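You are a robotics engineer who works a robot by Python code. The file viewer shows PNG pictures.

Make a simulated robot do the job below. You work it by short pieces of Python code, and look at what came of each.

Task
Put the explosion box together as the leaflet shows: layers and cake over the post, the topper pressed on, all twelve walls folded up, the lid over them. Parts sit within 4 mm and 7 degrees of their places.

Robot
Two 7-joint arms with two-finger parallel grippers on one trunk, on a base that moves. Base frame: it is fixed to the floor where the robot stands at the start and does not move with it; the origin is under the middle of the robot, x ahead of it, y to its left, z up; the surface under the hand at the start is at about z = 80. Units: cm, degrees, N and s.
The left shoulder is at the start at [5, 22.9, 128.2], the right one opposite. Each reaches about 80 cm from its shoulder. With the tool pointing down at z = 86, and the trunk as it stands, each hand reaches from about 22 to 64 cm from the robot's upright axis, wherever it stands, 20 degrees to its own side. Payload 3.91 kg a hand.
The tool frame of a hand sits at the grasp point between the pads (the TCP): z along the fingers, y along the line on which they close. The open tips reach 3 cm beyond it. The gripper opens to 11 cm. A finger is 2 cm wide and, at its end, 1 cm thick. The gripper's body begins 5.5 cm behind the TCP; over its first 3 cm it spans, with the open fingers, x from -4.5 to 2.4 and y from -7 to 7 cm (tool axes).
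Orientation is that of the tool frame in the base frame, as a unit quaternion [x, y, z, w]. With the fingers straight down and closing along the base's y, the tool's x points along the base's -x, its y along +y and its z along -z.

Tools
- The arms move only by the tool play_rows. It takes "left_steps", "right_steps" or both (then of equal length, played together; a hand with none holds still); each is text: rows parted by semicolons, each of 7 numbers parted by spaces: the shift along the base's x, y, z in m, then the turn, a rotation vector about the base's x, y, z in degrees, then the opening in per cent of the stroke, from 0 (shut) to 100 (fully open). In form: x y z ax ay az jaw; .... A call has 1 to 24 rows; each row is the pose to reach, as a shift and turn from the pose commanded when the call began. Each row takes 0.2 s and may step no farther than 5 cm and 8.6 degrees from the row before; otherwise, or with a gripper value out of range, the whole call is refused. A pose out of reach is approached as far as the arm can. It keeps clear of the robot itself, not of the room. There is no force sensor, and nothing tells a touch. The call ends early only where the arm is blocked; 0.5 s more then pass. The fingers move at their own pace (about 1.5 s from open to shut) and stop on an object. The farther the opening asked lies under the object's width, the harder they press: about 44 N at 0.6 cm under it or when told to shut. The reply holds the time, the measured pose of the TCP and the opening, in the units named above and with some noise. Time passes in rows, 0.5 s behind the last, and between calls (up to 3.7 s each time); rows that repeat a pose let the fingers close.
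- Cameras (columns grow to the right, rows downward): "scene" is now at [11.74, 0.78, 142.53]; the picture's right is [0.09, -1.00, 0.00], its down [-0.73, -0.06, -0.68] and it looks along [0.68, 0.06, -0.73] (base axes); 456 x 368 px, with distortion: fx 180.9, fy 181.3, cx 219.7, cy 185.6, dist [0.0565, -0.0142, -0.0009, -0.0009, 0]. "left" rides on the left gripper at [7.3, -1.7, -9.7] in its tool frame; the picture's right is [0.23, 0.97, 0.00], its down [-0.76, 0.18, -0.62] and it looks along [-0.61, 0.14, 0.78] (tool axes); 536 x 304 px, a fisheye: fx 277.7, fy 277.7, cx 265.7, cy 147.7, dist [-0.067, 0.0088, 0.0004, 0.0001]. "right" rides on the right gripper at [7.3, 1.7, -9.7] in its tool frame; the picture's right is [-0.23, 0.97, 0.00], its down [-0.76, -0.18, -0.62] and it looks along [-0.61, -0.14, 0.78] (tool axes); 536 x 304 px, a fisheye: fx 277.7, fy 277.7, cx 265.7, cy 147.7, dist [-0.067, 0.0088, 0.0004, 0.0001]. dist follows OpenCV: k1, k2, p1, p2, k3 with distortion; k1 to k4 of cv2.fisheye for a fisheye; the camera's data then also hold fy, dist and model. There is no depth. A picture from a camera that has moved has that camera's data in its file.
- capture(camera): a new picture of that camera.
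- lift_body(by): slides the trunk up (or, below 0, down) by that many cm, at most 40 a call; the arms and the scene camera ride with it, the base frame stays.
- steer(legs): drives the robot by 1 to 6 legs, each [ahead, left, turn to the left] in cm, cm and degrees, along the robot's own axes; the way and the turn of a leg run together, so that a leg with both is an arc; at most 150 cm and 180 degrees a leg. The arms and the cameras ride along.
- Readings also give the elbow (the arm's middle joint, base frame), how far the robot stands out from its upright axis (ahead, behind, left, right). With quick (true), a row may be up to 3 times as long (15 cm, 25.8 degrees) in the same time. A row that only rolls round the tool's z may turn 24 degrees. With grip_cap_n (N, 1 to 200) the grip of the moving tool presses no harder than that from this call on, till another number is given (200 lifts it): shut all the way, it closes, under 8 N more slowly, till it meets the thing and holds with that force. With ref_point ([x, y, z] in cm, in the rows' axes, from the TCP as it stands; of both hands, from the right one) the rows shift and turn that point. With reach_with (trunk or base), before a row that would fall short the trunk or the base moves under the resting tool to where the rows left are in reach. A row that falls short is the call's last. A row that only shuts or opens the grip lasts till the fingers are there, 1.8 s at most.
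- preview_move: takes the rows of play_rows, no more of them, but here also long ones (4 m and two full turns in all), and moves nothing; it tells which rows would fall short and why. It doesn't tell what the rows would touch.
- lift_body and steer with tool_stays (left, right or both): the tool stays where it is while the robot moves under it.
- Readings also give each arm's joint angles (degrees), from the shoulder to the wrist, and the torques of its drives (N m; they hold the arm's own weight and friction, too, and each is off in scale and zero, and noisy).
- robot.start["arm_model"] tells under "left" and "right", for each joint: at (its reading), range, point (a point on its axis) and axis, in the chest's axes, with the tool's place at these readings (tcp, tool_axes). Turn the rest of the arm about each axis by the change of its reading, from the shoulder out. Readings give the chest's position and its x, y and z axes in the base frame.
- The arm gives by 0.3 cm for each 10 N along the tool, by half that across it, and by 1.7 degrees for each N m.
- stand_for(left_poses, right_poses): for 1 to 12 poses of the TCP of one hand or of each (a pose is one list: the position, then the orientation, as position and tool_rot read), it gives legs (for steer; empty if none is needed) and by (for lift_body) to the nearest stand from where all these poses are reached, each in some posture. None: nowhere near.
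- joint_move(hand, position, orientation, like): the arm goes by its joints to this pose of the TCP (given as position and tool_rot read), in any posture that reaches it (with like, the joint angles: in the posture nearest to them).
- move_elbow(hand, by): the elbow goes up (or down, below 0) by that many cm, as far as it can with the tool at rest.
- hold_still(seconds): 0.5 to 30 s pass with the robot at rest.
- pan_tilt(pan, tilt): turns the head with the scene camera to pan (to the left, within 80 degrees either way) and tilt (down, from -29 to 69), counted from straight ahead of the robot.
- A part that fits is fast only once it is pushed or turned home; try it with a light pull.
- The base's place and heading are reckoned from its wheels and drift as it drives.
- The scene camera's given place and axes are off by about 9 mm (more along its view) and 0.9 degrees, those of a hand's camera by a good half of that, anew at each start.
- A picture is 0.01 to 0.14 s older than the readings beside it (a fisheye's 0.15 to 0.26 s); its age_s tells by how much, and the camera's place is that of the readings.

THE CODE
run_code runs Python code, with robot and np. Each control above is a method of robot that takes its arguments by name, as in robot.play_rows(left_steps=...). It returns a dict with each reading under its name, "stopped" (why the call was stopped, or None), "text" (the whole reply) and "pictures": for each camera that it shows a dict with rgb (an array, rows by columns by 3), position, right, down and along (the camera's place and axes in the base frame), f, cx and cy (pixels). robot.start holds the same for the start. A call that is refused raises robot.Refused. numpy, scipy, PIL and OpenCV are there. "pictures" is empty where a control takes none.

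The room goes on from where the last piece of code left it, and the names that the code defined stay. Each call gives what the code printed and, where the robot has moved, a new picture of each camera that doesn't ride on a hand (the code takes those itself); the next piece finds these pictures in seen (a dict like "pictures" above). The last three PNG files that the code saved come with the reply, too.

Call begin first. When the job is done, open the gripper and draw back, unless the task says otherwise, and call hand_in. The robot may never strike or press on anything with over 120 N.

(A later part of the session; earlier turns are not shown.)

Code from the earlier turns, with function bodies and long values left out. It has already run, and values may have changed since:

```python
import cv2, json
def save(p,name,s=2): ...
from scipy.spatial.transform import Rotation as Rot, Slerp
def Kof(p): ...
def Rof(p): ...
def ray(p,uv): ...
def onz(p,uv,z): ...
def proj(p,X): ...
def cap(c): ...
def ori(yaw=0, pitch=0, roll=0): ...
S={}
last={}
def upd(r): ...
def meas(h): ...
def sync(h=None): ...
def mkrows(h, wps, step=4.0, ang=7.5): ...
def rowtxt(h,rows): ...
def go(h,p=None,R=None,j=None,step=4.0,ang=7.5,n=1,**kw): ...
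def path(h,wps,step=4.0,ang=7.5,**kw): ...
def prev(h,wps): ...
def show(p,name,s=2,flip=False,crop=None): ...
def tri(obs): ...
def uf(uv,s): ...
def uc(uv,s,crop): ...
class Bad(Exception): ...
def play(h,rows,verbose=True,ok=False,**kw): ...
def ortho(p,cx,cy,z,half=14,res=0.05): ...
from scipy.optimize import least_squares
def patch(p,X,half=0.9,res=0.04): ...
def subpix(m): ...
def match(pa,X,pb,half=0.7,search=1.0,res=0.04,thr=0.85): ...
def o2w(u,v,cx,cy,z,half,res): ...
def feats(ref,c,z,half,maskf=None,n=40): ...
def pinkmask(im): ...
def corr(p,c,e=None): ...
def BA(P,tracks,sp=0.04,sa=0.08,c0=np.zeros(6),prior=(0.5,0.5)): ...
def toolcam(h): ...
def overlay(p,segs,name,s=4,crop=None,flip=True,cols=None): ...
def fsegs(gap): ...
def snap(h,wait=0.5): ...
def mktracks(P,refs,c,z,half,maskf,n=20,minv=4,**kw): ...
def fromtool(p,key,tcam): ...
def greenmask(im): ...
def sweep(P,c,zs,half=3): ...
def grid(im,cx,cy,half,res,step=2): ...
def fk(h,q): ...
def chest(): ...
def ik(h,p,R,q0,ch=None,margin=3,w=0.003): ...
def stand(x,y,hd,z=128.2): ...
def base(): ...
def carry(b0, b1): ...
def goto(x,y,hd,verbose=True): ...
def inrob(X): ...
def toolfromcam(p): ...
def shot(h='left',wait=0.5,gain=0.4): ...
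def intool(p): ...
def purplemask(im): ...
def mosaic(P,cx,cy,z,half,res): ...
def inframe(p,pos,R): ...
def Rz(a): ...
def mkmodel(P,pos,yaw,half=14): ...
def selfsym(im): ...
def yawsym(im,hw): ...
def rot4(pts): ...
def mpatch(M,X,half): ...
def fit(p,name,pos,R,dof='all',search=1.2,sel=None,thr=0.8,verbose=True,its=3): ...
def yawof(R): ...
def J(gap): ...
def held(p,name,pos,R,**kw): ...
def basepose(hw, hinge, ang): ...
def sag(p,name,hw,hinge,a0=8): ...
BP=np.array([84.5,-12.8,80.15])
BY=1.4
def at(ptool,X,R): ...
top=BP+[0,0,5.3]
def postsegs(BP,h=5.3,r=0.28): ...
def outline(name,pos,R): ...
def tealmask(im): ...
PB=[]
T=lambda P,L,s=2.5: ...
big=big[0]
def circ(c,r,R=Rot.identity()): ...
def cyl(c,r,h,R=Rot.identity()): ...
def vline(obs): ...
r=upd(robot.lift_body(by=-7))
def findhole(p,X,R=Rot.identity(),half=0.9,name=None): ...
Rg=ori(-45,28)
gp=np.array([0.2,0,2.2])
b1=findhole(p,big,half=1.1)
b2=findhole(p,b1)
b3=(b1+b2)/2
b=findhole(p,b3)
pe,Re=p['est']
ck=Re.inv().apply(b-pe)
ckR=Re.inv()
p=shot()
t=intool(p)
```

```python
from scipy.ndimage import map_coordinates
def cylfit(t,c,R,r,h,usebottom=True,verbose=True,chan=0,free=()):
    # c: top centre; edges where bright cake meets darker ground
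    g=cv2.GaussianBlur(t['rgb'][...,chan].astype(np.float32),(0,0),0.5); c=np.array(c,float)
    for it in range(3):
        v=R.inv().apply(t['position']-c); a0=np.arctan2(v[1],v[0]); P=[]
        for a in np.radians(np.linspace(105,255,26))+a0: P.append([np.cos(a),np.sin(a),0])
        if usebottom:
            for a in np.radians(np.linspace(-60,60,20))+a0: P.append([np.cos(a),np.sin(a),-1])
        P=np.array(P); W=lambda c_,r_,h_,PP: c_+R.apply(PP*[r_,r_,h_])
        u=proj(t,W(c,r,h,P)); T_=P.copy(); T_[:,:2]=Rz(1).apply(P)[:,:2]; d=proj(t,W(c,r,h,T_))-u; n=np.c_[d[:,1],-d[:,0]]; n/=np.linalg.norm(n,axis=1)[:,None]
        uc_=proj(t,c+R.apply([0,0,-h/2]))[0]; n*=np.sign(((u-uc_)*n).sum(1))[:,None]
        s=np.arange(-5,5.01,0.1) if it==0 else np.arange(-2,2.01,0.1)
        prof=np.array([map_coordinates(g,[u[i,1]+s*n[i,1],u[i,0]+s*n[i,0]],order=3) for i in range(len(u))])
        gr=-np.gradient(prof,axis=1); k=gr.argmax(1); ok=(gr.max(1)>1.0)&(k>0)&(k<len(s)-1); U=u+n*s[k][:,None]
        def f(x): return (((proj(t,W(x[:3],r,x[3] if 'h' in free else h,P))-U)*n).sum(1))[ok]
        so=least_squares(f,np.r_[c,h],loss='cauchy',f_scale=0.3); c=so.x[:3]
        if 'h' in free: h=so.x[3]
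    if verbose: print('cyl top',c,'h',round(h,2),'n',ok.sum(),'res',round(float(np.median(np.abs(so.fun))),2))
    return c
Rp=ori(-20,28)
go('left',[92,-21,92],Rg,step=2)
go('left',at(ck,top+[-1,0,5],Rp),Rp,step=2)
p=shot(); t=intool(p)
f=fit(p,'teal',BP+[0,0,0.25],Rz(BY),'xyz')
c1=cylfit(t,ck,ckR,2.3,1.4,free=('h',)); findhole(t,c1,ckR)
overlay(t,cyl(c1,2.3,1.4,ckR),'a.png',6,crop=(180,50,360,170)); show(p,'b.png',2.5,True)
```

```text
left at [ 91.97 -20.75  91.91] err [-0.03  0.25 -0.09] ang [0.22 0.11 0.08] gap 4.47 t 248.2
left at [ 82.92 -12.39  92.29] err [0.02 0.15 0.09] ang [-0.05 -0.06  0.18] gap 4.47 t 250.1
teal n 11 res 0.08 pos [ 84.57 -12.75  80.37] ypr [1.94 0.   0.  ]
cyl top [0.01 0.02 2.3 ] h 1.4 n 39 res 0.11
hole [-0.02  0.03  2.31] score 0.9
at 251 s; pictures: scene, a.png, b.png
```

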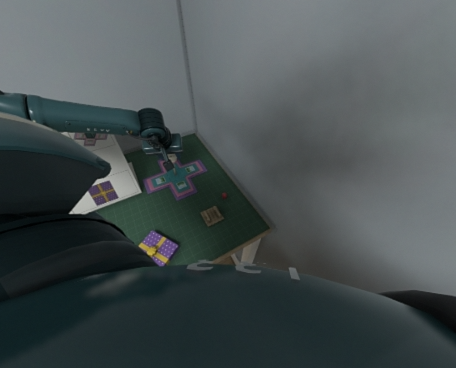

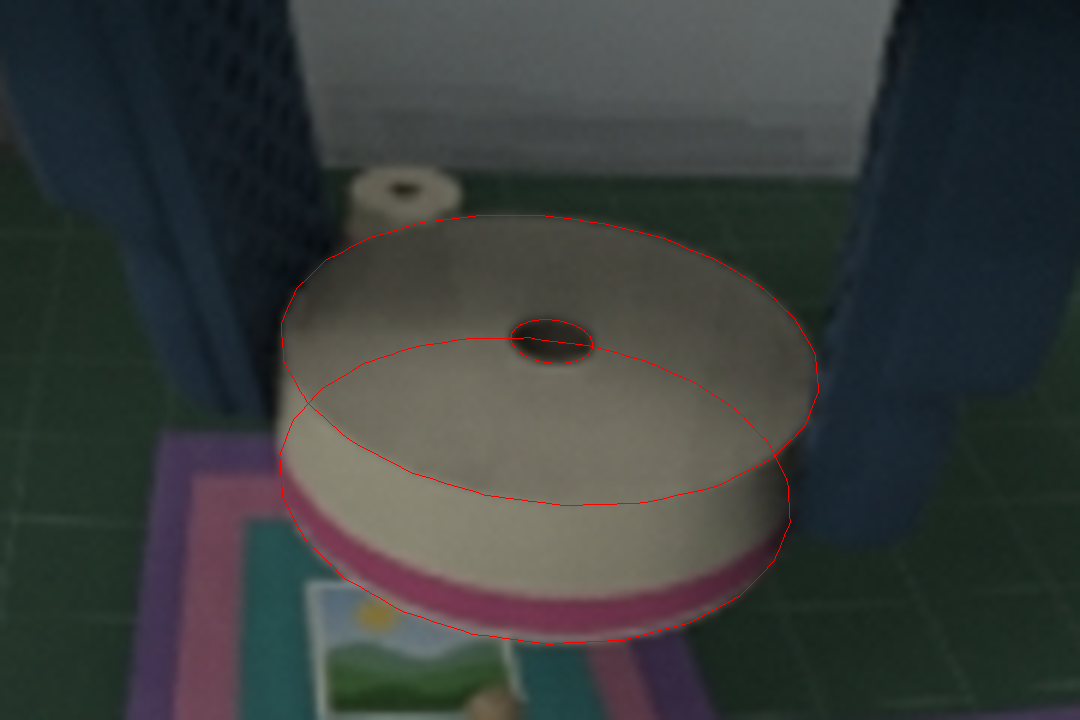

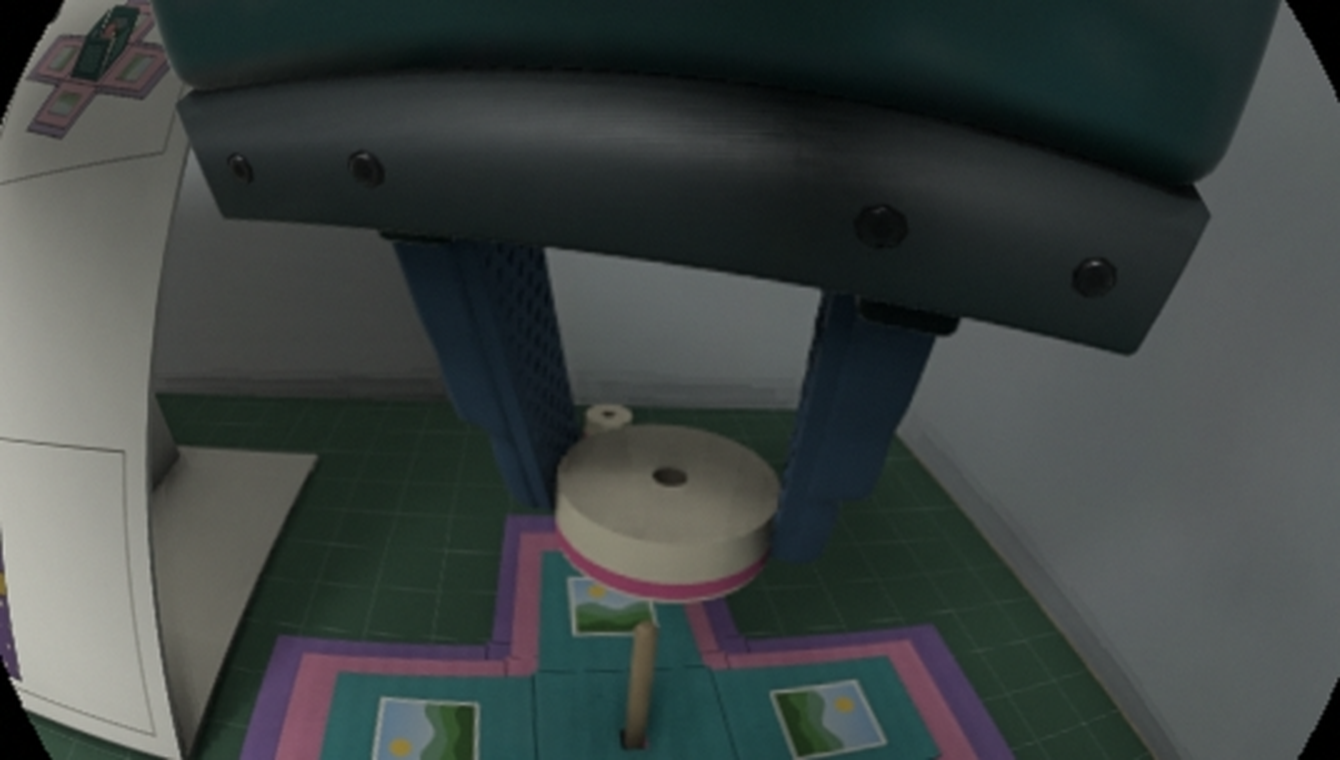

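```python
ck=np.array([0.08,0.0,2.17]); CH=1.4
BP=np.array([84.53,-12.76,80.15]); top=BP+[0,0,5.3]
go('left',at(ck,top+[0,0,CH+1.6],Rp),Rp,step=1,grip_cap_n=6)
p=shot(); f=fit(p,'teal',BP+[0,0,0.25],Rz(BY),'xyz')
def axis_overlay(p,ck,r,name,h=1.4):
    pe,Re=p['est']; c=pe+Re.apply(ck); print('part top at',c)
    overlay(p,postsegs(BP)+[[c,c-[0,0,7]]]+cyl(c,r,h)[:2],name,7,crop=(190,0,340,150),cols=['red']*3+['cyan']*3)
axis_overlay(p,ck,2.28,'a.png')
go('left',at(ck,top+[0,0,CH+0.3],Rp),Rp,step=0.5)
p=shot(); f=fit(p,'teal',BP+[0,0,0.25],Rz(BY),'xyz'); axis_overlay(p,ck,2.28,'b.png')
```

```text
left at [ 83.74 -12.22  90.33] err [ 0.1   0.22 -0.07] ang [-0.01  0.04  0.06] gap 4.54 t 251.4
teal n 10 res 0.06 pos [ 84.55 -12.8   80.35] ypr [1.87 0.   0.  ]
part top at [ 84.57 -12.66  88.44]
left at [ 83.61 -12.44  89.04] err [-0.03 -0.   -0.06] ang [ 0.08 -0.11  0.07] gap 4.54 t 252.8
teal n 12 res 0.07 pos [ 84.56 -12.78  80.38] ypr [1.88 0.   0.  ]
part top at [ 84.5  -12.81  87.14]
at 253 s; pictures: scene, a.png, b.png
```

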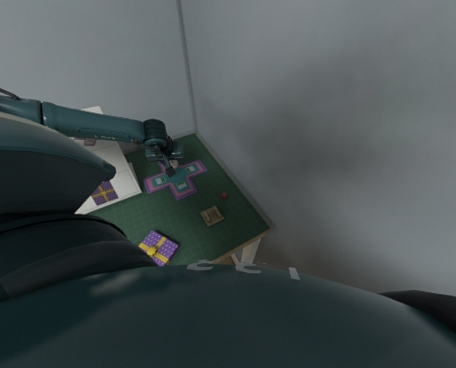

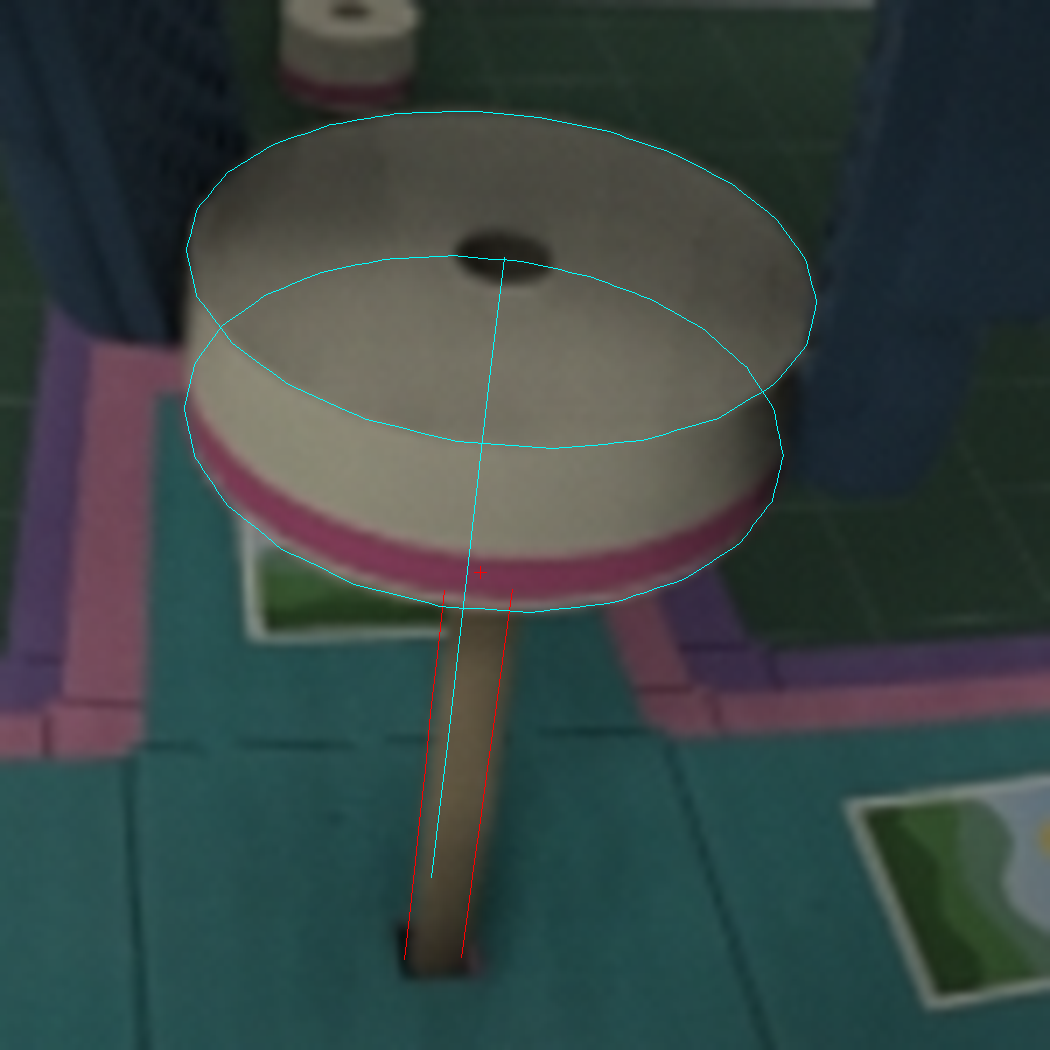

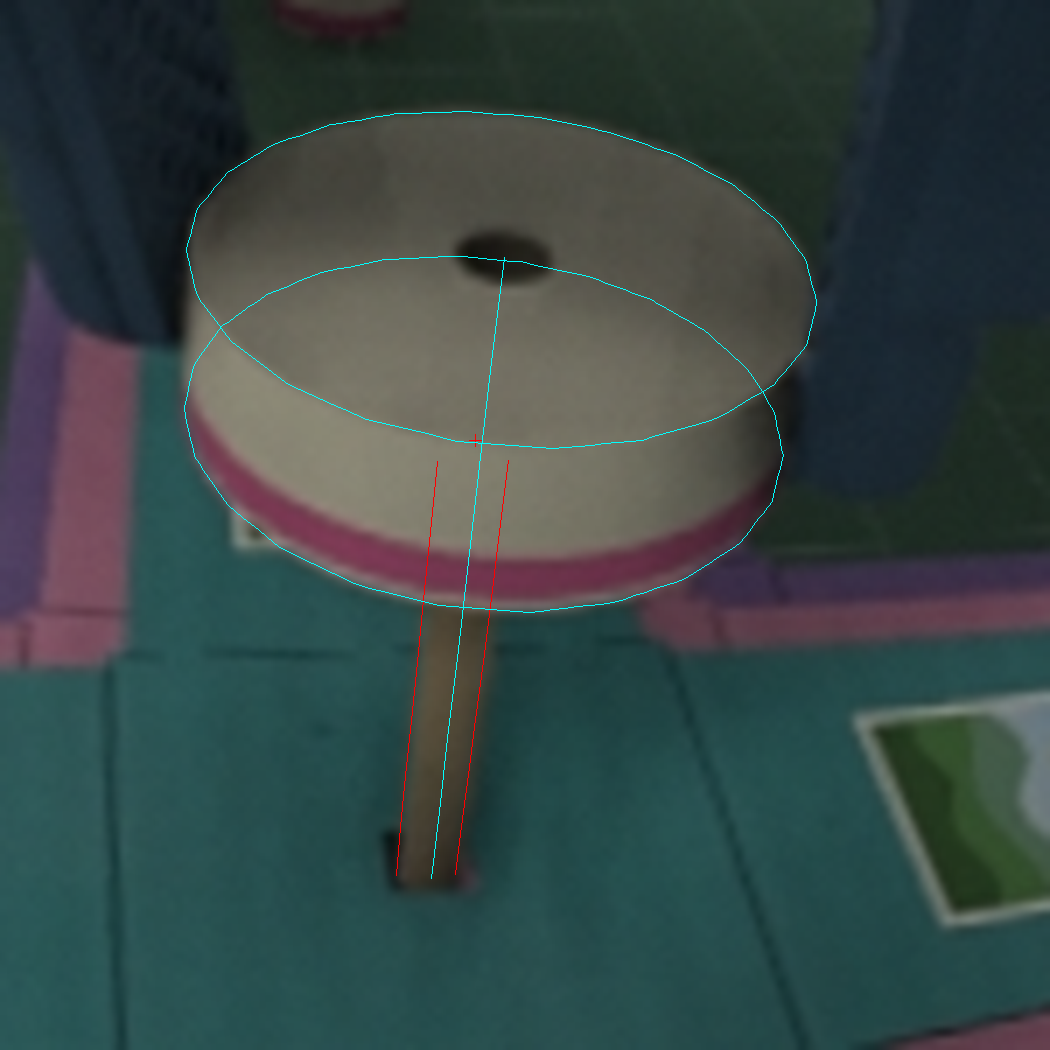

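```python
ck=np.array([0.05,0.01,2.23])
go('left',at(ck,top+[0,0,CH-0.6],Rp),Rp,step=0.15)
p=shot(); f=fit(p,'teal',BP+[0,0,0.25],Rz(BY),'xyz'); axis_overlay(p,ck,2.29,'b.png')
findhole(intool(p),ck,ckR)
```

```text
left at [ 83.62 -12.27  88.15] err [ 0.04  0.16 -0.09] ang [-0.14 -0.08  0.02] gap 4.54 t 254.8
teal n 12 res 0.06 pos [ 84.65 -12.72  80.33] ypr [1.85 0.   0.  ]
part top at [ 84.56 -12.73  86.23]
hole [0.03 0.02 2.24] score 0.96
at 255 s; pictures: scene, b.png
```

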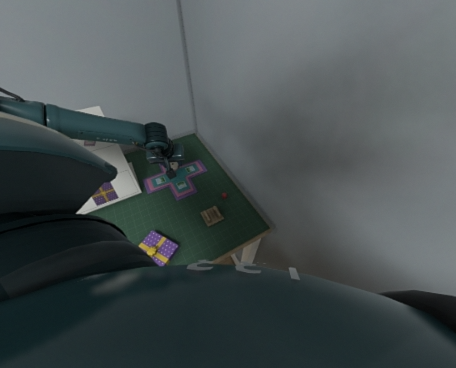

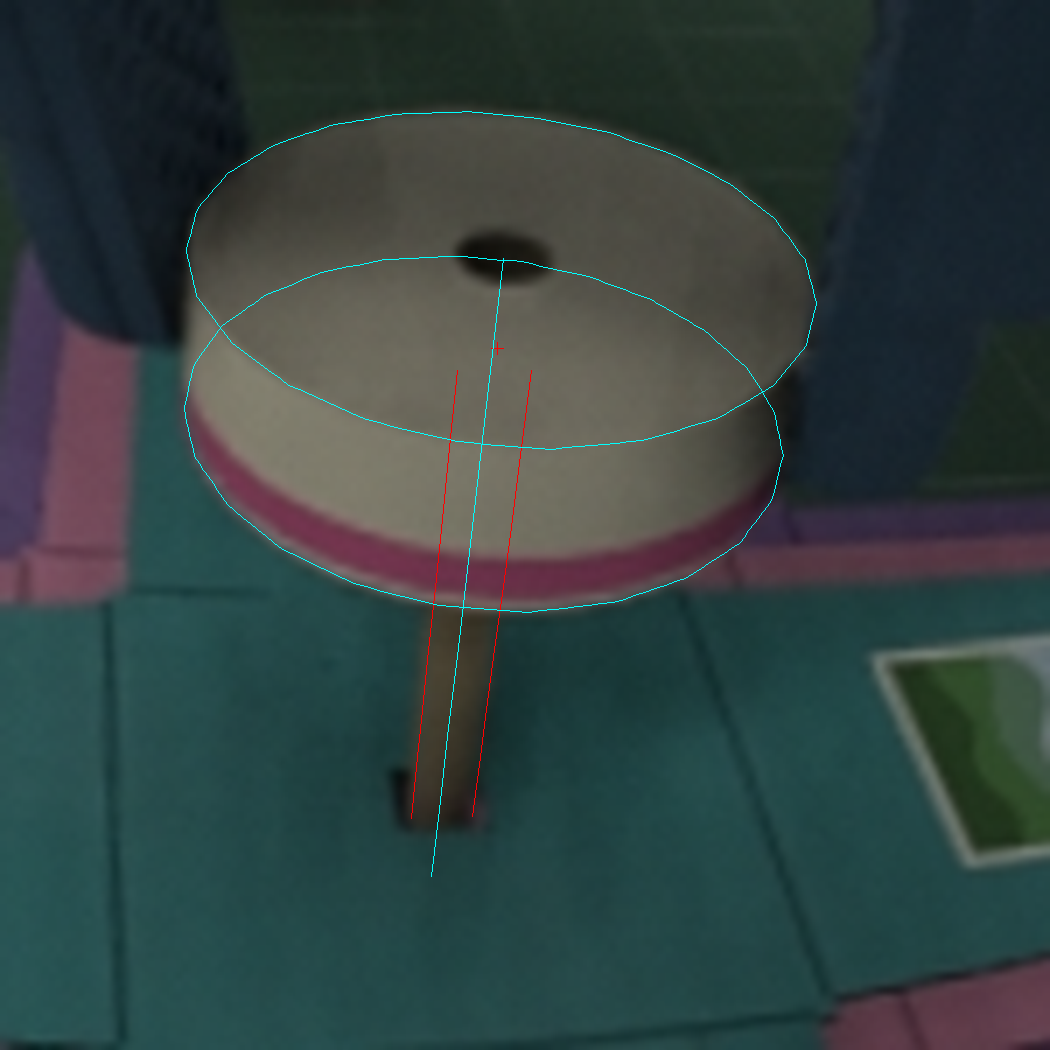

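```python
go('left',at(ck,top+[0,0,-1.0],Rp),Rp,step=0.25)
p=shot(); f=fit(p,'teal',BP+[0,0,0.25],Rz(BY),'xyz'); axis_overlay(p,ck,2.29,'a.png')
```

```text
left at [ 83.5  -12.4   86.33] err [-0.08  0.03 -0.11] ang [-0.03 -0.1   0.05] gap 4.54 t 257.1
teal n 12 res 0.08 pos [ 84.57 -12.72  80.31] ypr [1.88 0.   0.  ]
part top at [ 84.51 -12.73  84.37]
at 258 s; pictures: scene, a.png
```

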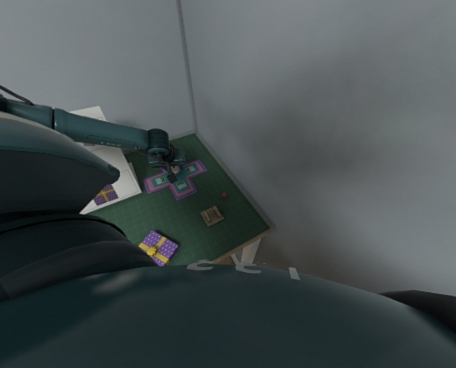

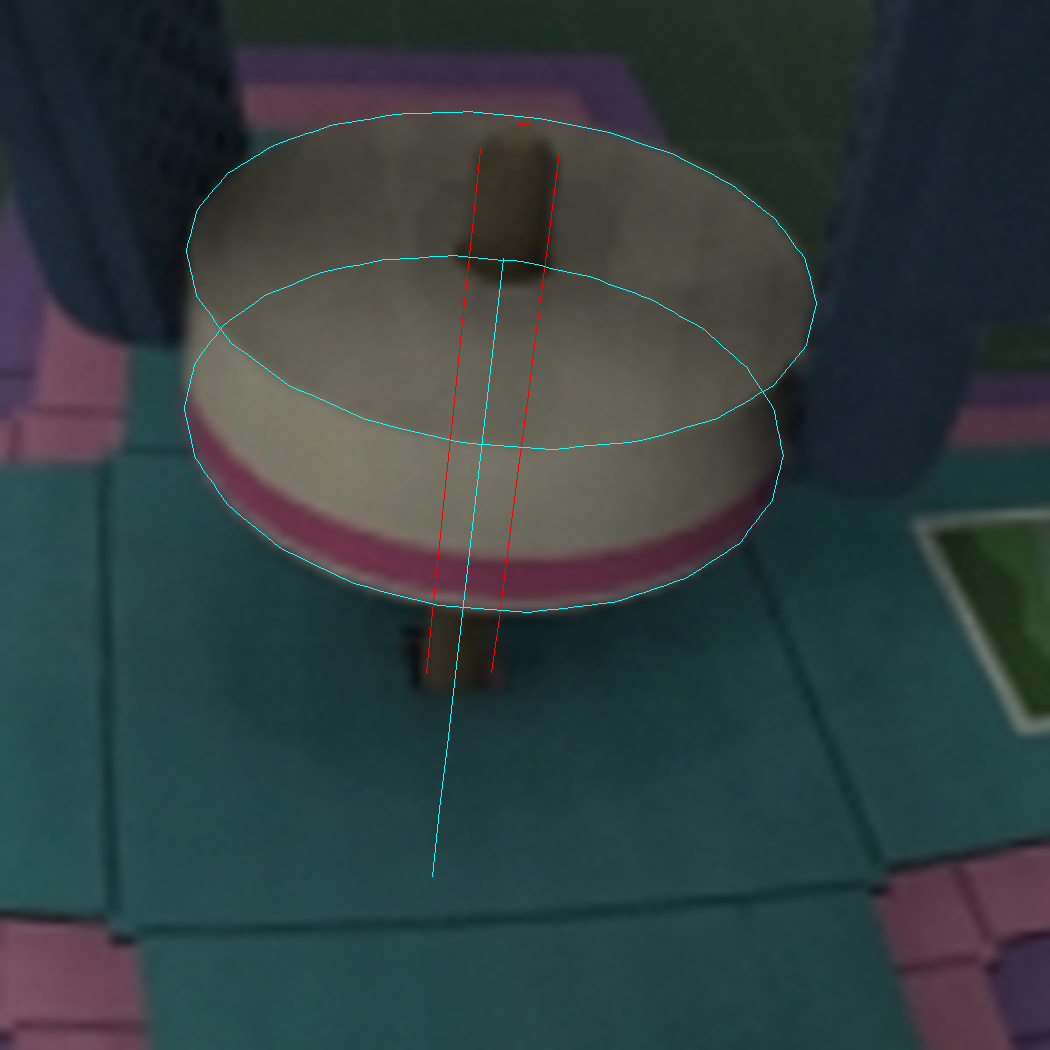

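```python
go('left',at(ck,[BP[0],BP[1],81.85],Rp),Rp,step=0.3)
go('left',j=J(6.2)); go('left',n=2)
go('left',S['left']['p']+[0,0,7],step=1.5)
go('left',[82,-12.8,94],ori(BY,5),100)
p=shot(); f=fit(p,'teal',BP+[0,0,0.25],Rz(BY))
overlay(p,outline('purple',BP,Rz(BY)),'b.png',4,crop=(130,0,420,200))
```

```text
left at [ 83.54 -12.49  83.78] err [-0.04 -0.06 -0.06] ang [ 0.06 -0.08  0.2 ] gap 4.54 t 259.7
left at [ 83.54 -12.49  83.78] err [-0.04 -0.06 -0.06] ang [ 0.06 -0.08  0.2 ] gap 6.23 t 260.3
left at [ 83.53 -12.49  83.78] err [-0.05 -0.06 -0.06] ang [ 0.06 -0.08  0.2 ] gap 6.23 t 260.8
left at [ 83.58 -12.58  90.85] err [-0.   -0.15  0.01] ang [ 0.06 -0.08  0.2 ] gap 6.23 t 262.2
left at [ 82.03 -12.76  93.91] err [ 0.03  0.04 -0.09] ang [-0.06  0.18 -0.14] gap 10.96 t 263.8
teal n 20 res 0.07 pos [ 84.57 -12.79  80.31] ypr [ 1.8   0.13 -0.1 ]
at 264 s; pictures: scene, b.png
```

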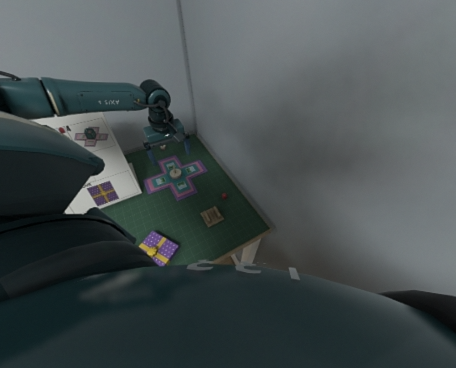

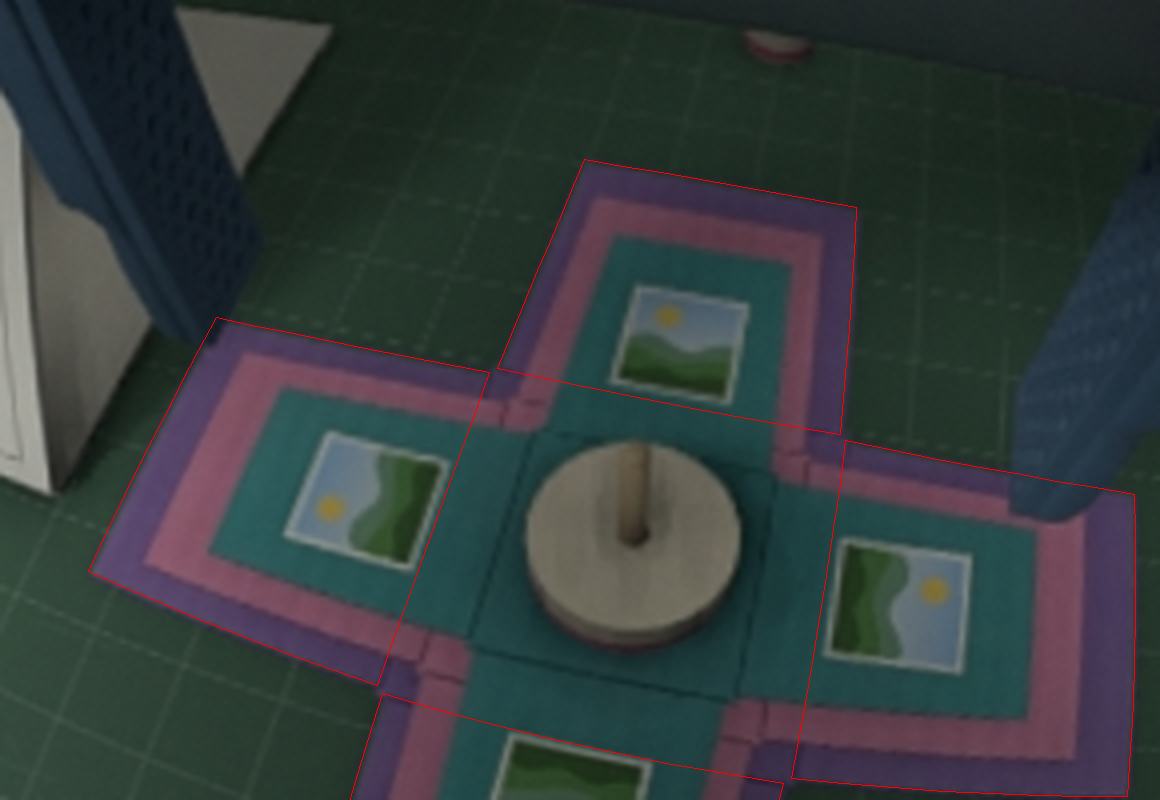

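```python
Rg=ori(45,15)
prev('left',[([72,-5,100],ori(10,10)),([68,15,98],ori(35,15)),([64,24,92],Rg),([66,26.5,83.5],Rg)])
go('left',[72,-5,100],ori(10,10)); print(last['left_joint angles'],last['left_elbow'])
go('left',[68,15,98],ori(35,15)); print(last['left_joint angles'],last['left_elbow'])
go('left',[64,24,91],Rg); print(last['left_joint angles'],last['left_elbow'])
p=shot(); show(p,'a.png',2.5,True)
```

```text
left hand would fall short: row 2, 3 (row 2: joint 4 at its end (1 is at the shoulder); short by 6.2 cm and 8.0 degrees; another posture of the arm reaches the last pose; with reach_with the robot looks for a place from which the rows are in reach)
left at [72.12 -5.06 99.61] err [ 0.12 -0.06 -0.39] ang [ 0.07 -0.13 -0.09] gap 10.96 t 265.9
[85.7, 101.3, -91.6, 132.3, -103.1, 87.4, -76.8] [68.51, 24.29, 120.99]
!! None err [ 1.38 -5.71  0.57] [-0.51  1.73 -6.87]
time_s: 267.4
left_position: [69.38, 9.29, 98.57]
left_tool_rot: [-0.241, 0.964, 0.032, 0.111]
left_finger_gap: 10.96
left_joint angles: [85.3, 132.8, -99.6, 143.7, -111.8, 82.9, -76.9]
left_joint torques: [-1.55, -0.64, 5.41, 0.88, -0.2, 0.36, 0.05]
left_elbow: [55.27, 34.77, 122.66]
left hand out of reach, approached as far as the arm can: row 5 (row 5: joint 4 at its end (1 is at the shoulder); short by 2.4 cm and 3.0 degrees)
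right_position: [-1.88, -19.53, 51.12]
right_tool_rot: [0.514, 0.858, 0.002, -0.003]
right_finger_gap: 0.01
right_joint angles: [-33.3, -0.8, 13.0, 72.2, 9.8, -40.1, 
Traceback (most recent call last):
  File "code62", line 5, in <module>
    go('left',[68,15,98],ori(35,15)); print(last['left_joint angles'],last['left_elbow'])
    ~~^^^^^^^^^^^^^^^^^^^^^^^^^^^^^^
  File "code3", line 46, in go
    return play(h,mkrows(h,[(p,R,j,n)],step,ang),**kw)
  File "code10", line 7, in play
    if r.get('bad') and not ok: raise Bad()
                                ^^^^^^^^^^^
Bad
at 267 s; pictures: scene
```

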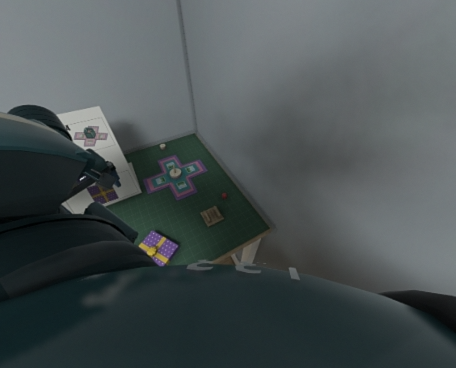

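```python
r=goto(13,2,-61.6); r=goto(13,2,-30); print(meas('left')[0])
go('left',[58,22,97],ori(30,15)); print(last['left_joint angles'],last['left_elbow'])
Rg=ori(10,15)
go('left',[63.5,26,89],Rg); print(last['left_joint angles'],last['left_elbow'])
p=shot(gain=1); show(p,'a.png',2.5,True)
```

```text
base [ 13.62   1.88 -61.4 ] dt 1.4 None [29.5, 29.5, 53.2, 34.6] [13.29, 1.66, 121.41]
base [ 12.1    1.93 -29.2 ] dt 2.4 None [29.5, 29.5, 53.3, 34.6] [12.6, 1.78, 121.51]
[48.36 36.27 98.47]
left at [58.19 21.91 97.06] err [ 0.19 -0.09  0.06] ang [-0.07 -0.12  0.02] gap 10.96 t 272.6
[85.1, 94.3, -100.4, 136.0, -115.8, 82.5, -75.9] [42.68, 46.81, 121.61]
left at [63.75 26.27 89.16] err [0.25 0.27 0.16] ang [ 0.18  0.14 -0.02] gap 10.96 t 273.7
[76.5, 93.9, -106.2, 118.8, -120.5, 59.1, -105.4] [42.78, 46.9, 121.22]
at 274 s; pictures: scene, a.png
```

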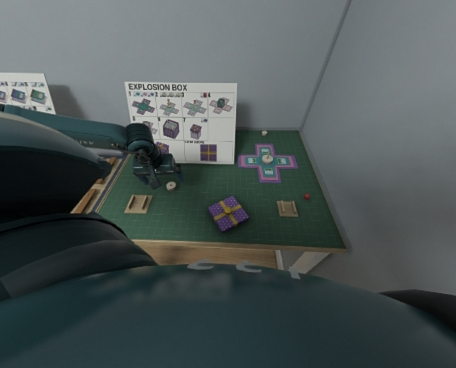

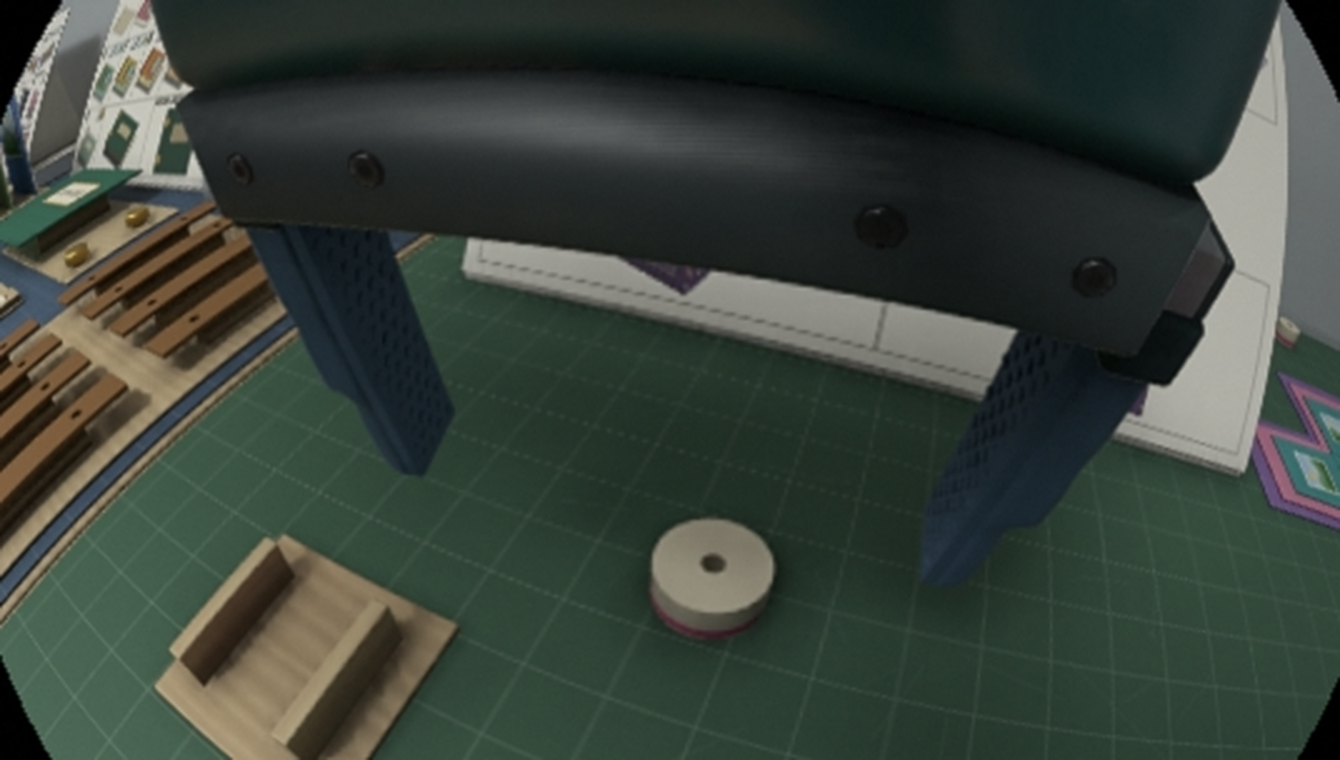

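```python
m0=onz(p,uf((713,563),2.5),81.4)[0]; m1=findhole(p,m0); cylfit(p,m1,Rot.identity(),1.75,1.4)
gp=np.array([0.1,0,2.0])
go('left',at(gp,m1+[0,0,2.2],Rg),Rg,J(5.4),step=2); go('left',n=4)
p=shot(); m2=findhole(p,m1); cylfit(p,m2,Rot.identity(),1.75,1.4)
m3=(m1+m2)/2
go('left',at(gp,[m3[0],m3[1],81.42],Rg),Rg,step=0.6)
p=shot(); m4=findhole(p,m3); cylfit(p,m4,Rot.identity(),1.75,1.4); pe,Re=p['est']; print('in tool',Re.inv().apply(m4-pe))
overlay(p,cyl(m4,1.75,1.4),'a.png',4,crop=(150,30,400,200))
```

```text
hole [66.86 25.89 81.4 ] score 0.98
cyl top [66.89 25.89 81.35] h 1.4 n 37 res 0.1
left at [66.24 25.72 85.63] err [-0.21 -0.1   0.07] ang [-0.18 -0.01  0.16] gap 9.68 t 275.2
left at [66.23 25.71 85.65] err [-0.22 -0.11  0.09] ang [-0.17 -0.14  0.16] gap 7.29 t 276.7
hole [66.88 25.99 81.4 ] score 0.98
cyl top [66.93 25.99 81.34] h 1.4 n 39 res 0.11
left at [66.34 25.71 83.36] err [-0.12 -0.16 -0.02] ang [-0.18 -0.01  0.16] gap 5.49 t 278.8
hole [66.94 26.   81.4 ] score 0.96
cyl top [66.95 25.99 81.37] h 1.4 n 39 res 0.1
in tool [-0.09  0.21  2.09]
at 279 s; pictures: scene, a.png
```

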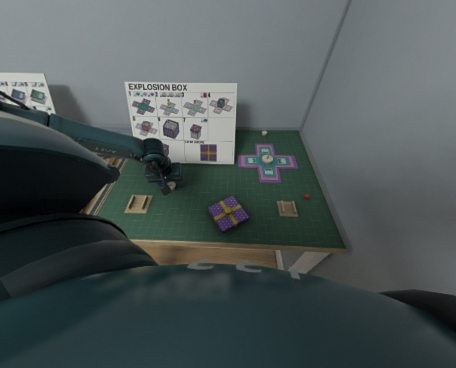

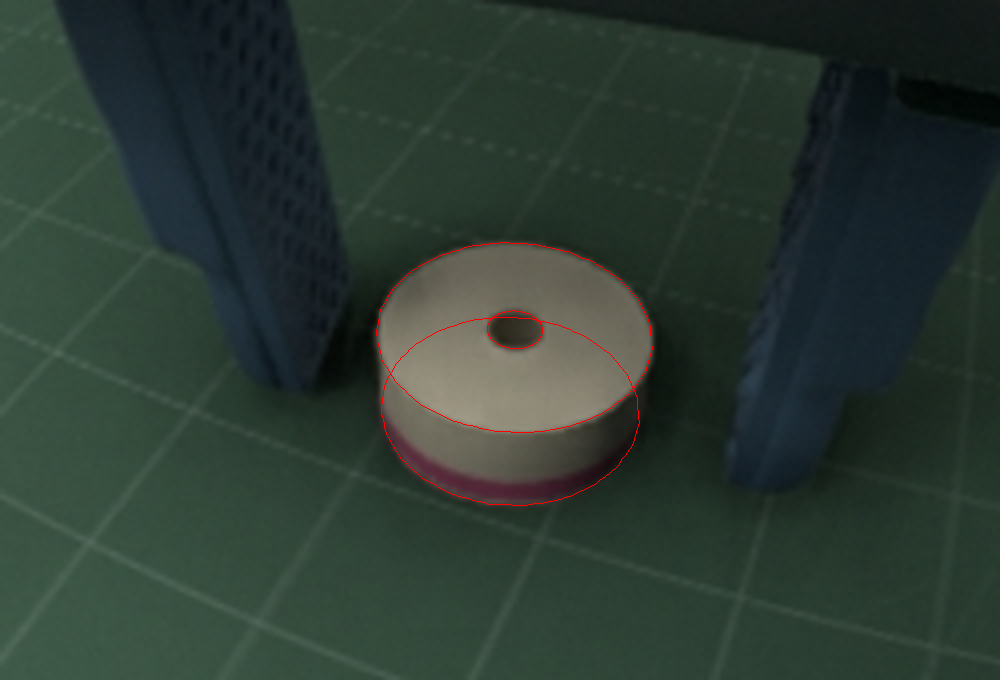

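```python
go('left',S['left']['p']+[0.05,0.15,0],step=0.2)
go('left',j=J(2.0),grip_cap_n=8); go('left',n=4)
p=shot(); m5=findhole(p,m4); m6=cylfit(p,m5,Rot.identity(),1.75,1.4); pe,Re=p['est']; ck=Re.inv().apply(m5-pe); ckR=Re.inv(); print('in tool',ck,Re.inv().apply(m6-pe))
go('left',S['left']['p']+[0,0,4],step=1)
p=shot(); t=intool(p); findhole(t,ck,ckR); cylfit(t,ck,ckR,1.75,1.4)
go('left',[58,28,100],ori(30,15),step=3)
r=goto(12.5,2,-62); print(meas('left')[0])
r=goto(20,-1,-62); print(meas('left')[0])
```

```text
left at [66.39 25.91 83.4 ] err [-0.07 -0.02  0.01] ang [-0.12 -0.    0.11] gap 5.49 t 279.8
left at [66.39 25.93 83.4 ] err [-0.07  0.    0.01] ang [-0.1   0.11 -0.12] gap 3.46 t 281.8
left at [66.39 25.93 83.4 ] err [-0.07  0.    0.01] ang [-0.1   0.11 -0.12] gap 3.46 t 282.7
hole [66.92 26.   81.4 ] score 0.95
cyl top [66.97 26.   81.33] h 1.4 n 39 res 0.1
in tool [0.05 0.02 2.05] [0.01 0.01 2.13]
left at [66.42 25.89 87.45] err [-0.03 -0.03  0.06] ang [-0.06  0.09 -0.01] gap 3.46 t 284.4
hole [0.04 0.02 2.05] score 0.93
cyl top [0.02 0.01 2.13] h 1.4 n 42 res 0.11
left at [ 58.01  28.11 100.05] err [0.01 0.11 0.05] ang [-0.07 -0.   -0.2 ] gap 3.46 t 286.7
base [ 12.71   1.72 -62.9 ] dt 2.1 None [32.2, 29.5, 59.1, 34.6] [13.04, 1.85, 121.04]
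[ 65.21  -1.8  100.05]
base [ 20.14  -1.16 -62.  ] dt 1.8 None [32.2, 29.5, 59.0, 34.6] [20.26, -0.97, 120.99]
[72.63 -3.87 99.96]
at 291 s; pictures: scene
```

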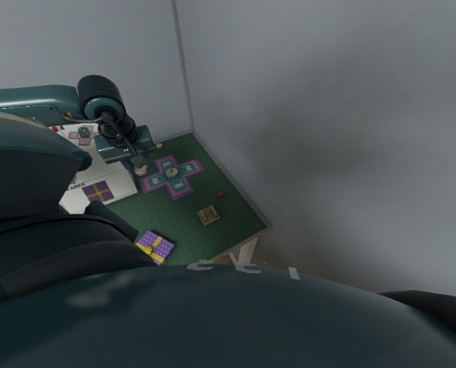

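```python
ck=np.array([0.02,0.01,2.11]); Rp=ori(-10,15)
go('left',[82,-12.5,94],Rp,step=3)
p=shot(gain=1); f=fit(p,'teal',BP+[0,0,0.2],Rz(BY),'xyz',search=1.8); TP,TR=f
def locate(p,verbose=True):
    global TP,TR,BP,top
    f=fit(p,'teal',TP,TR,'xyz',verbose=verbose,thr=0.75); TP,TR=f
    BP=TP+POFF; top=BP+[0,0,5.2]; return top
POFF=np.array([-0.02,0.01,-0.2])
def align(ck,R,dz,tol=0.05,tries=4,step=0.6):
    # bring tool point ck to the post top + dz, judged in one and the same picture
    go('left',at(ck,top+[0,0,dz],R),R,step=step,verbose=False)
    for i in range(tries):
        p=shot(gain=0); locate(p,False); pe,Re=p['est']; e=top+[0,0,dz]-(pe+Re.apply(ck)); print('align err',e)
        if np.hypot(e[0],e[1])<tol or i==tries-1: break
        go('left',S['left']['p']+e*[0.9,0.9,0.6],step=step,verbose=False)
    return p
locate(p)
p=align(ck,Rp,CH+3,tol=0.2,step=2); axis_overlay(p,ck,1.75,'a.png')
p=align(ck,Rp,CH+0.4); axis_overlay(p,ck,1.75,'b.png'); findhole(intool(p),ck,ckR)
```

```text
left at [ 81.61 -12.5   93.99] err [-0.39  0.   -0.01] ang [ 0.18 -0.14 -0.28] gap 3.46 t 292.0
teal n 12 res 0.05 pos [ 84.63 -12.9   80.37] ypr [1.87 0.   0.  ]
teal n 12 res 0.05 pos [ 84.63 -12.9   80.37] ypr [1.87 0.   0.  ]
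align err [-0.11  0.06 -0.09]
part top at [ 84.66 -12.94  89.85]
align err [-0.05 -0.09 -0.07]
align err [-0.01 -0.   -0.08]
part top at [ 84.64 -12.9   87.17]
hole [0.03 0.04 2.11] score 0.97
at 297 s; pictures: scene, a.png, b.png
```

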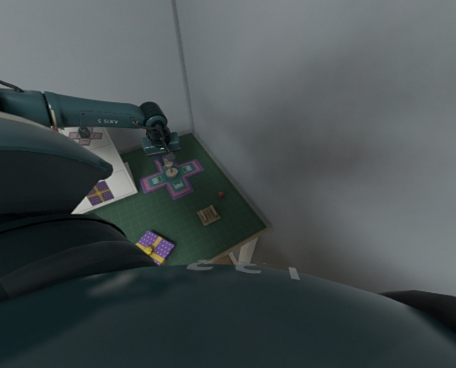

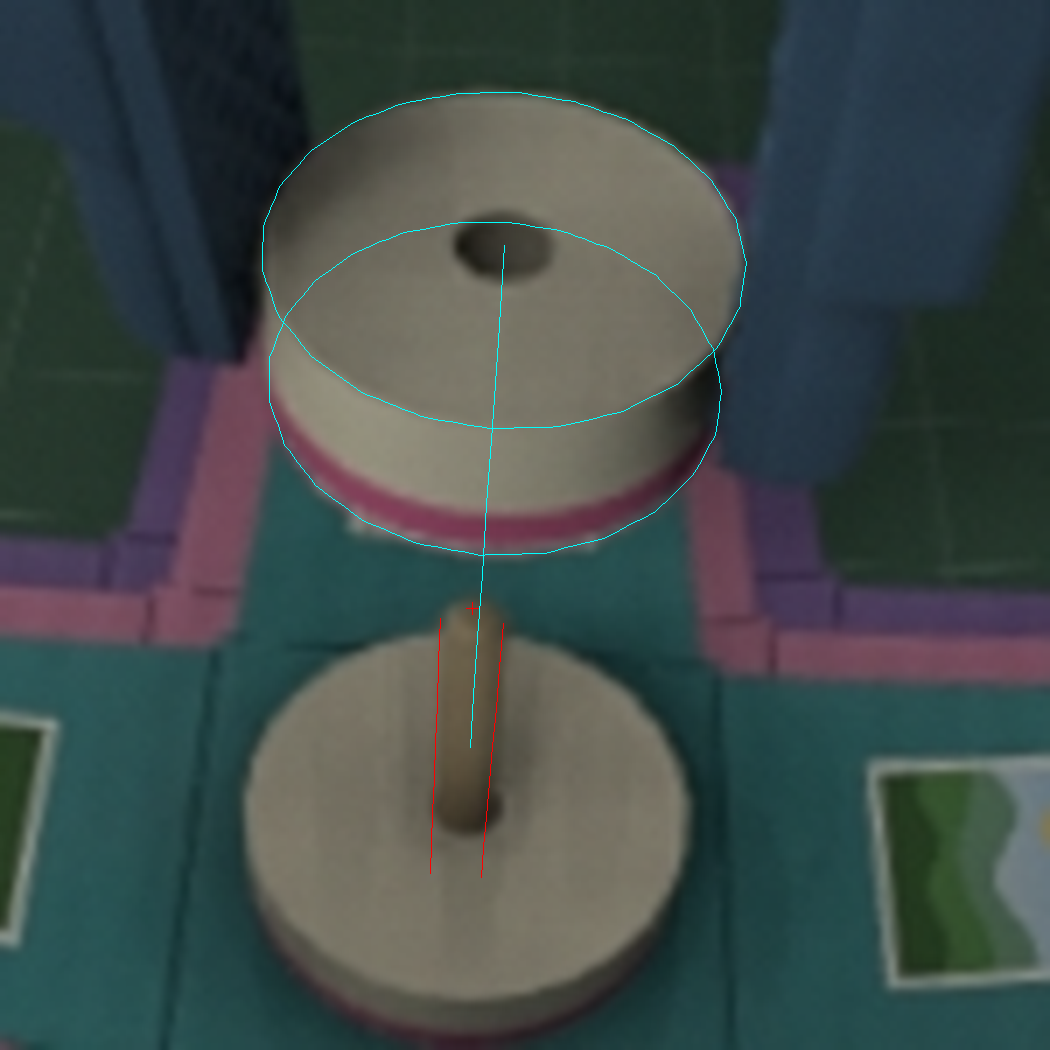

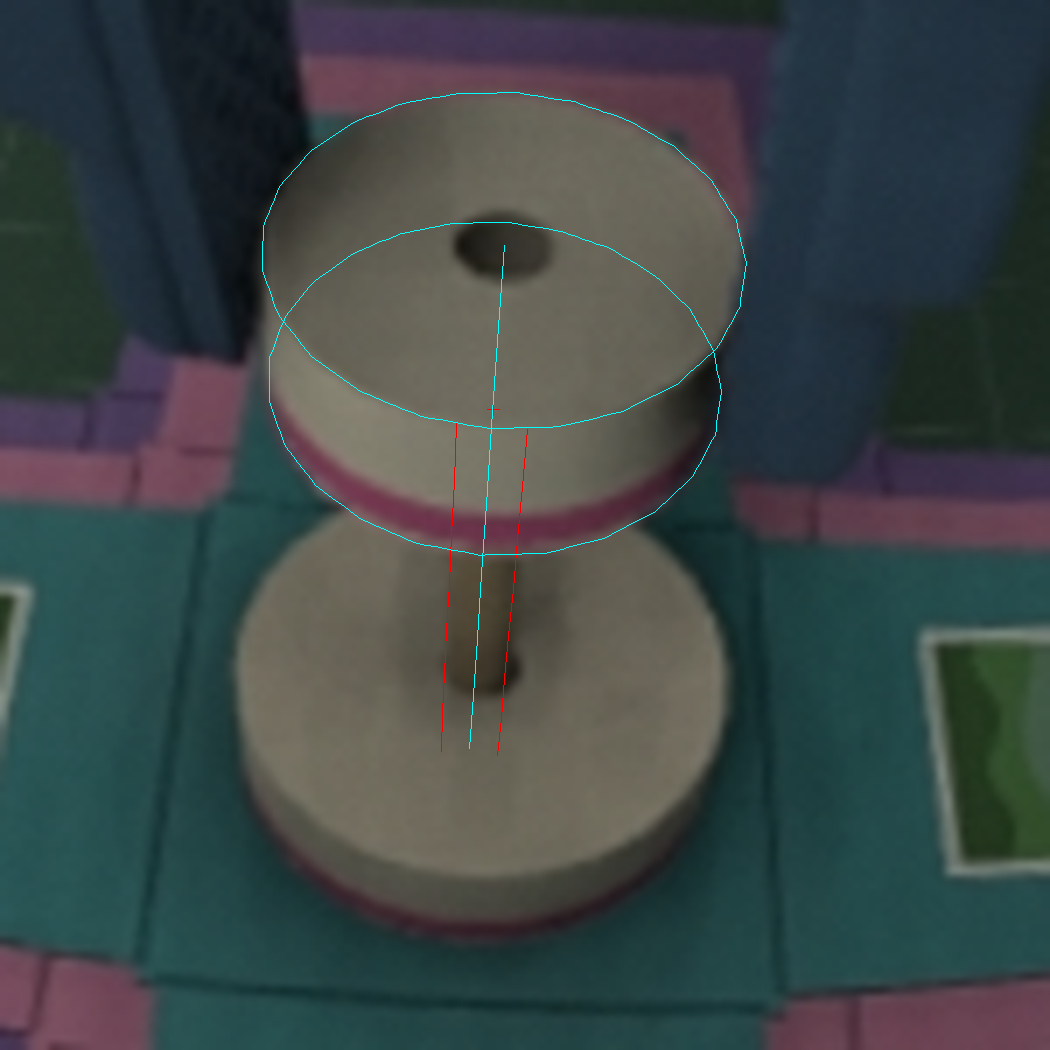

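```python
go('left',S['left']['p']+[0,0,-1.1],step=0.15,grip_cap_n=6)
p=shot(gain=0); locate(p); findhole(intool(p),ck,ckR); axis_overlay(p,ck,1.75,'a.png')
```

```text
left at [ 84.07 -12.7   88.02] err [ 0.08  0.18 -0.05] ang [-0.09  0.02  0.15] gap 3.46 t 298.5
teal n 12 res 0.06 pos [ 84.6  -12.85  80.3 ] ypr [1.88 0.   0.  ]
hole [0.03 0.04 2.11] score 0.97
part top at [ 84.58 -12.88  86.  ]
at 299 s; pictures: scene, a.png
```

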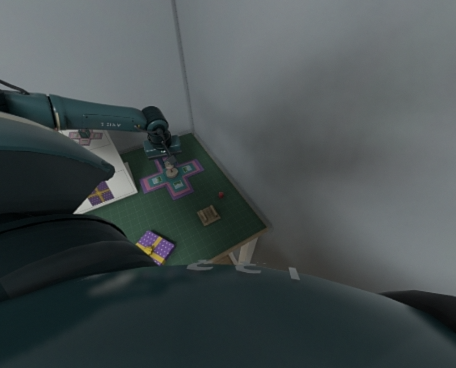

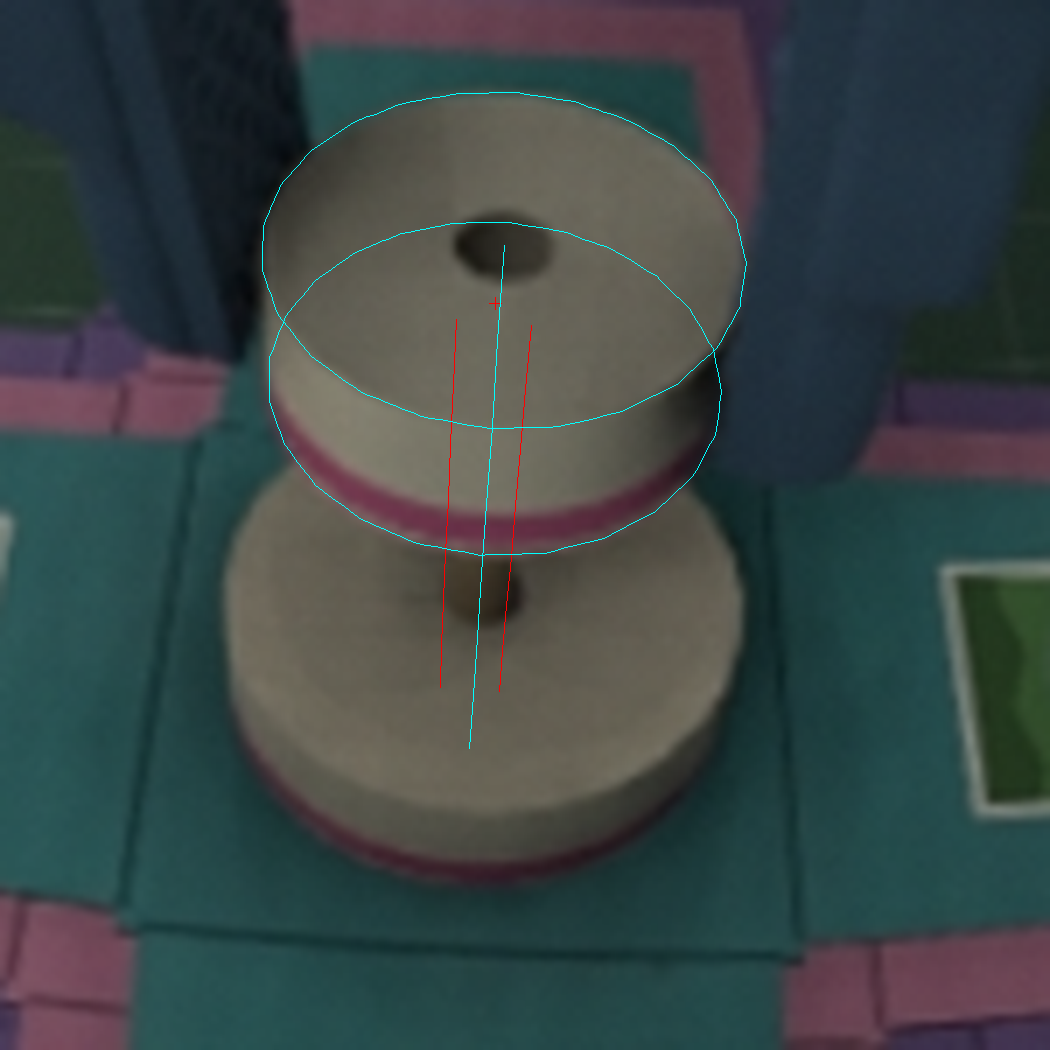

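```python
go('left',S['left']['p']+[0,0,-2.78],step=0.25)
p=shot(); locate(p); axis_overlay(p,ck,1.75,'a.png')
go('left',j=J(5.0)); go('left',n=2)
go('left',S['left']['p']+[0,0,7],step=1.5)
Rg=ori(-10,22); gp=np.array([0.15,0,2.1])
sm=np.array([104.2,-13.25,81.4])
go('left',at(gp,sm+[-1,0,7],Rg),Rg,J(4.2),step=2.5); print(last['left_joint angles'],last['left_elbow'])
p=shot(); s1=findhole(p,sm,half=1.0); cylfit(p,s1,Rot.identity(),1.2,1.4)
overlay(p,cyl(s1,1.2,1.4),'b.png',4,crop=(150,0,400,200))
```

```text
left at [ 84.19 -12.82  85.26] err [ 0.2   0.06 -0.03] ang [-0.09  0.02  0.15] gap 3.46 t 301.7
teal n 14 res 0.08 pos [ 84.66 -12.88  80.3 ] ypr [1.92 0.   0.  ]
part top at [ 84.65 -12.9   83.26]
left at [ 84.18 -12.82  85.27] err [ 0.12  0.03 -0.02] ang [-0.05  0.03  0.09] gap 4.96 t 302.8
left at [ 84.18 -12.82  85.27] err [ 0.12  0.03 -0.02] ang [-0.05  0.03  0.09] gap 4.96 t 303.3
left at [ 84.1  -12.85  92.34] err [ 0.04 -0.    0.05] ang [-0.05  0.03  0.09] gap 4.96 t 304.7
left at [102.62 -13.29  90.21] err [ 0.06 -0.15 -0.19] ang [-0.09  0.13  0.28] gap 4.27 t 306.8
[73.9, 66.5, -94.7, 49.0, -96.6, 53.6, -139.3] [73.52, 6.29, 117.2]
hole [104.38 -13.18  81.4 ] score 0.99
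cyl top [104.4  -13.18  81.39] h 1.4 n 41 res 0.1
at 307 s; pictures: scene, a.png, b.png
```

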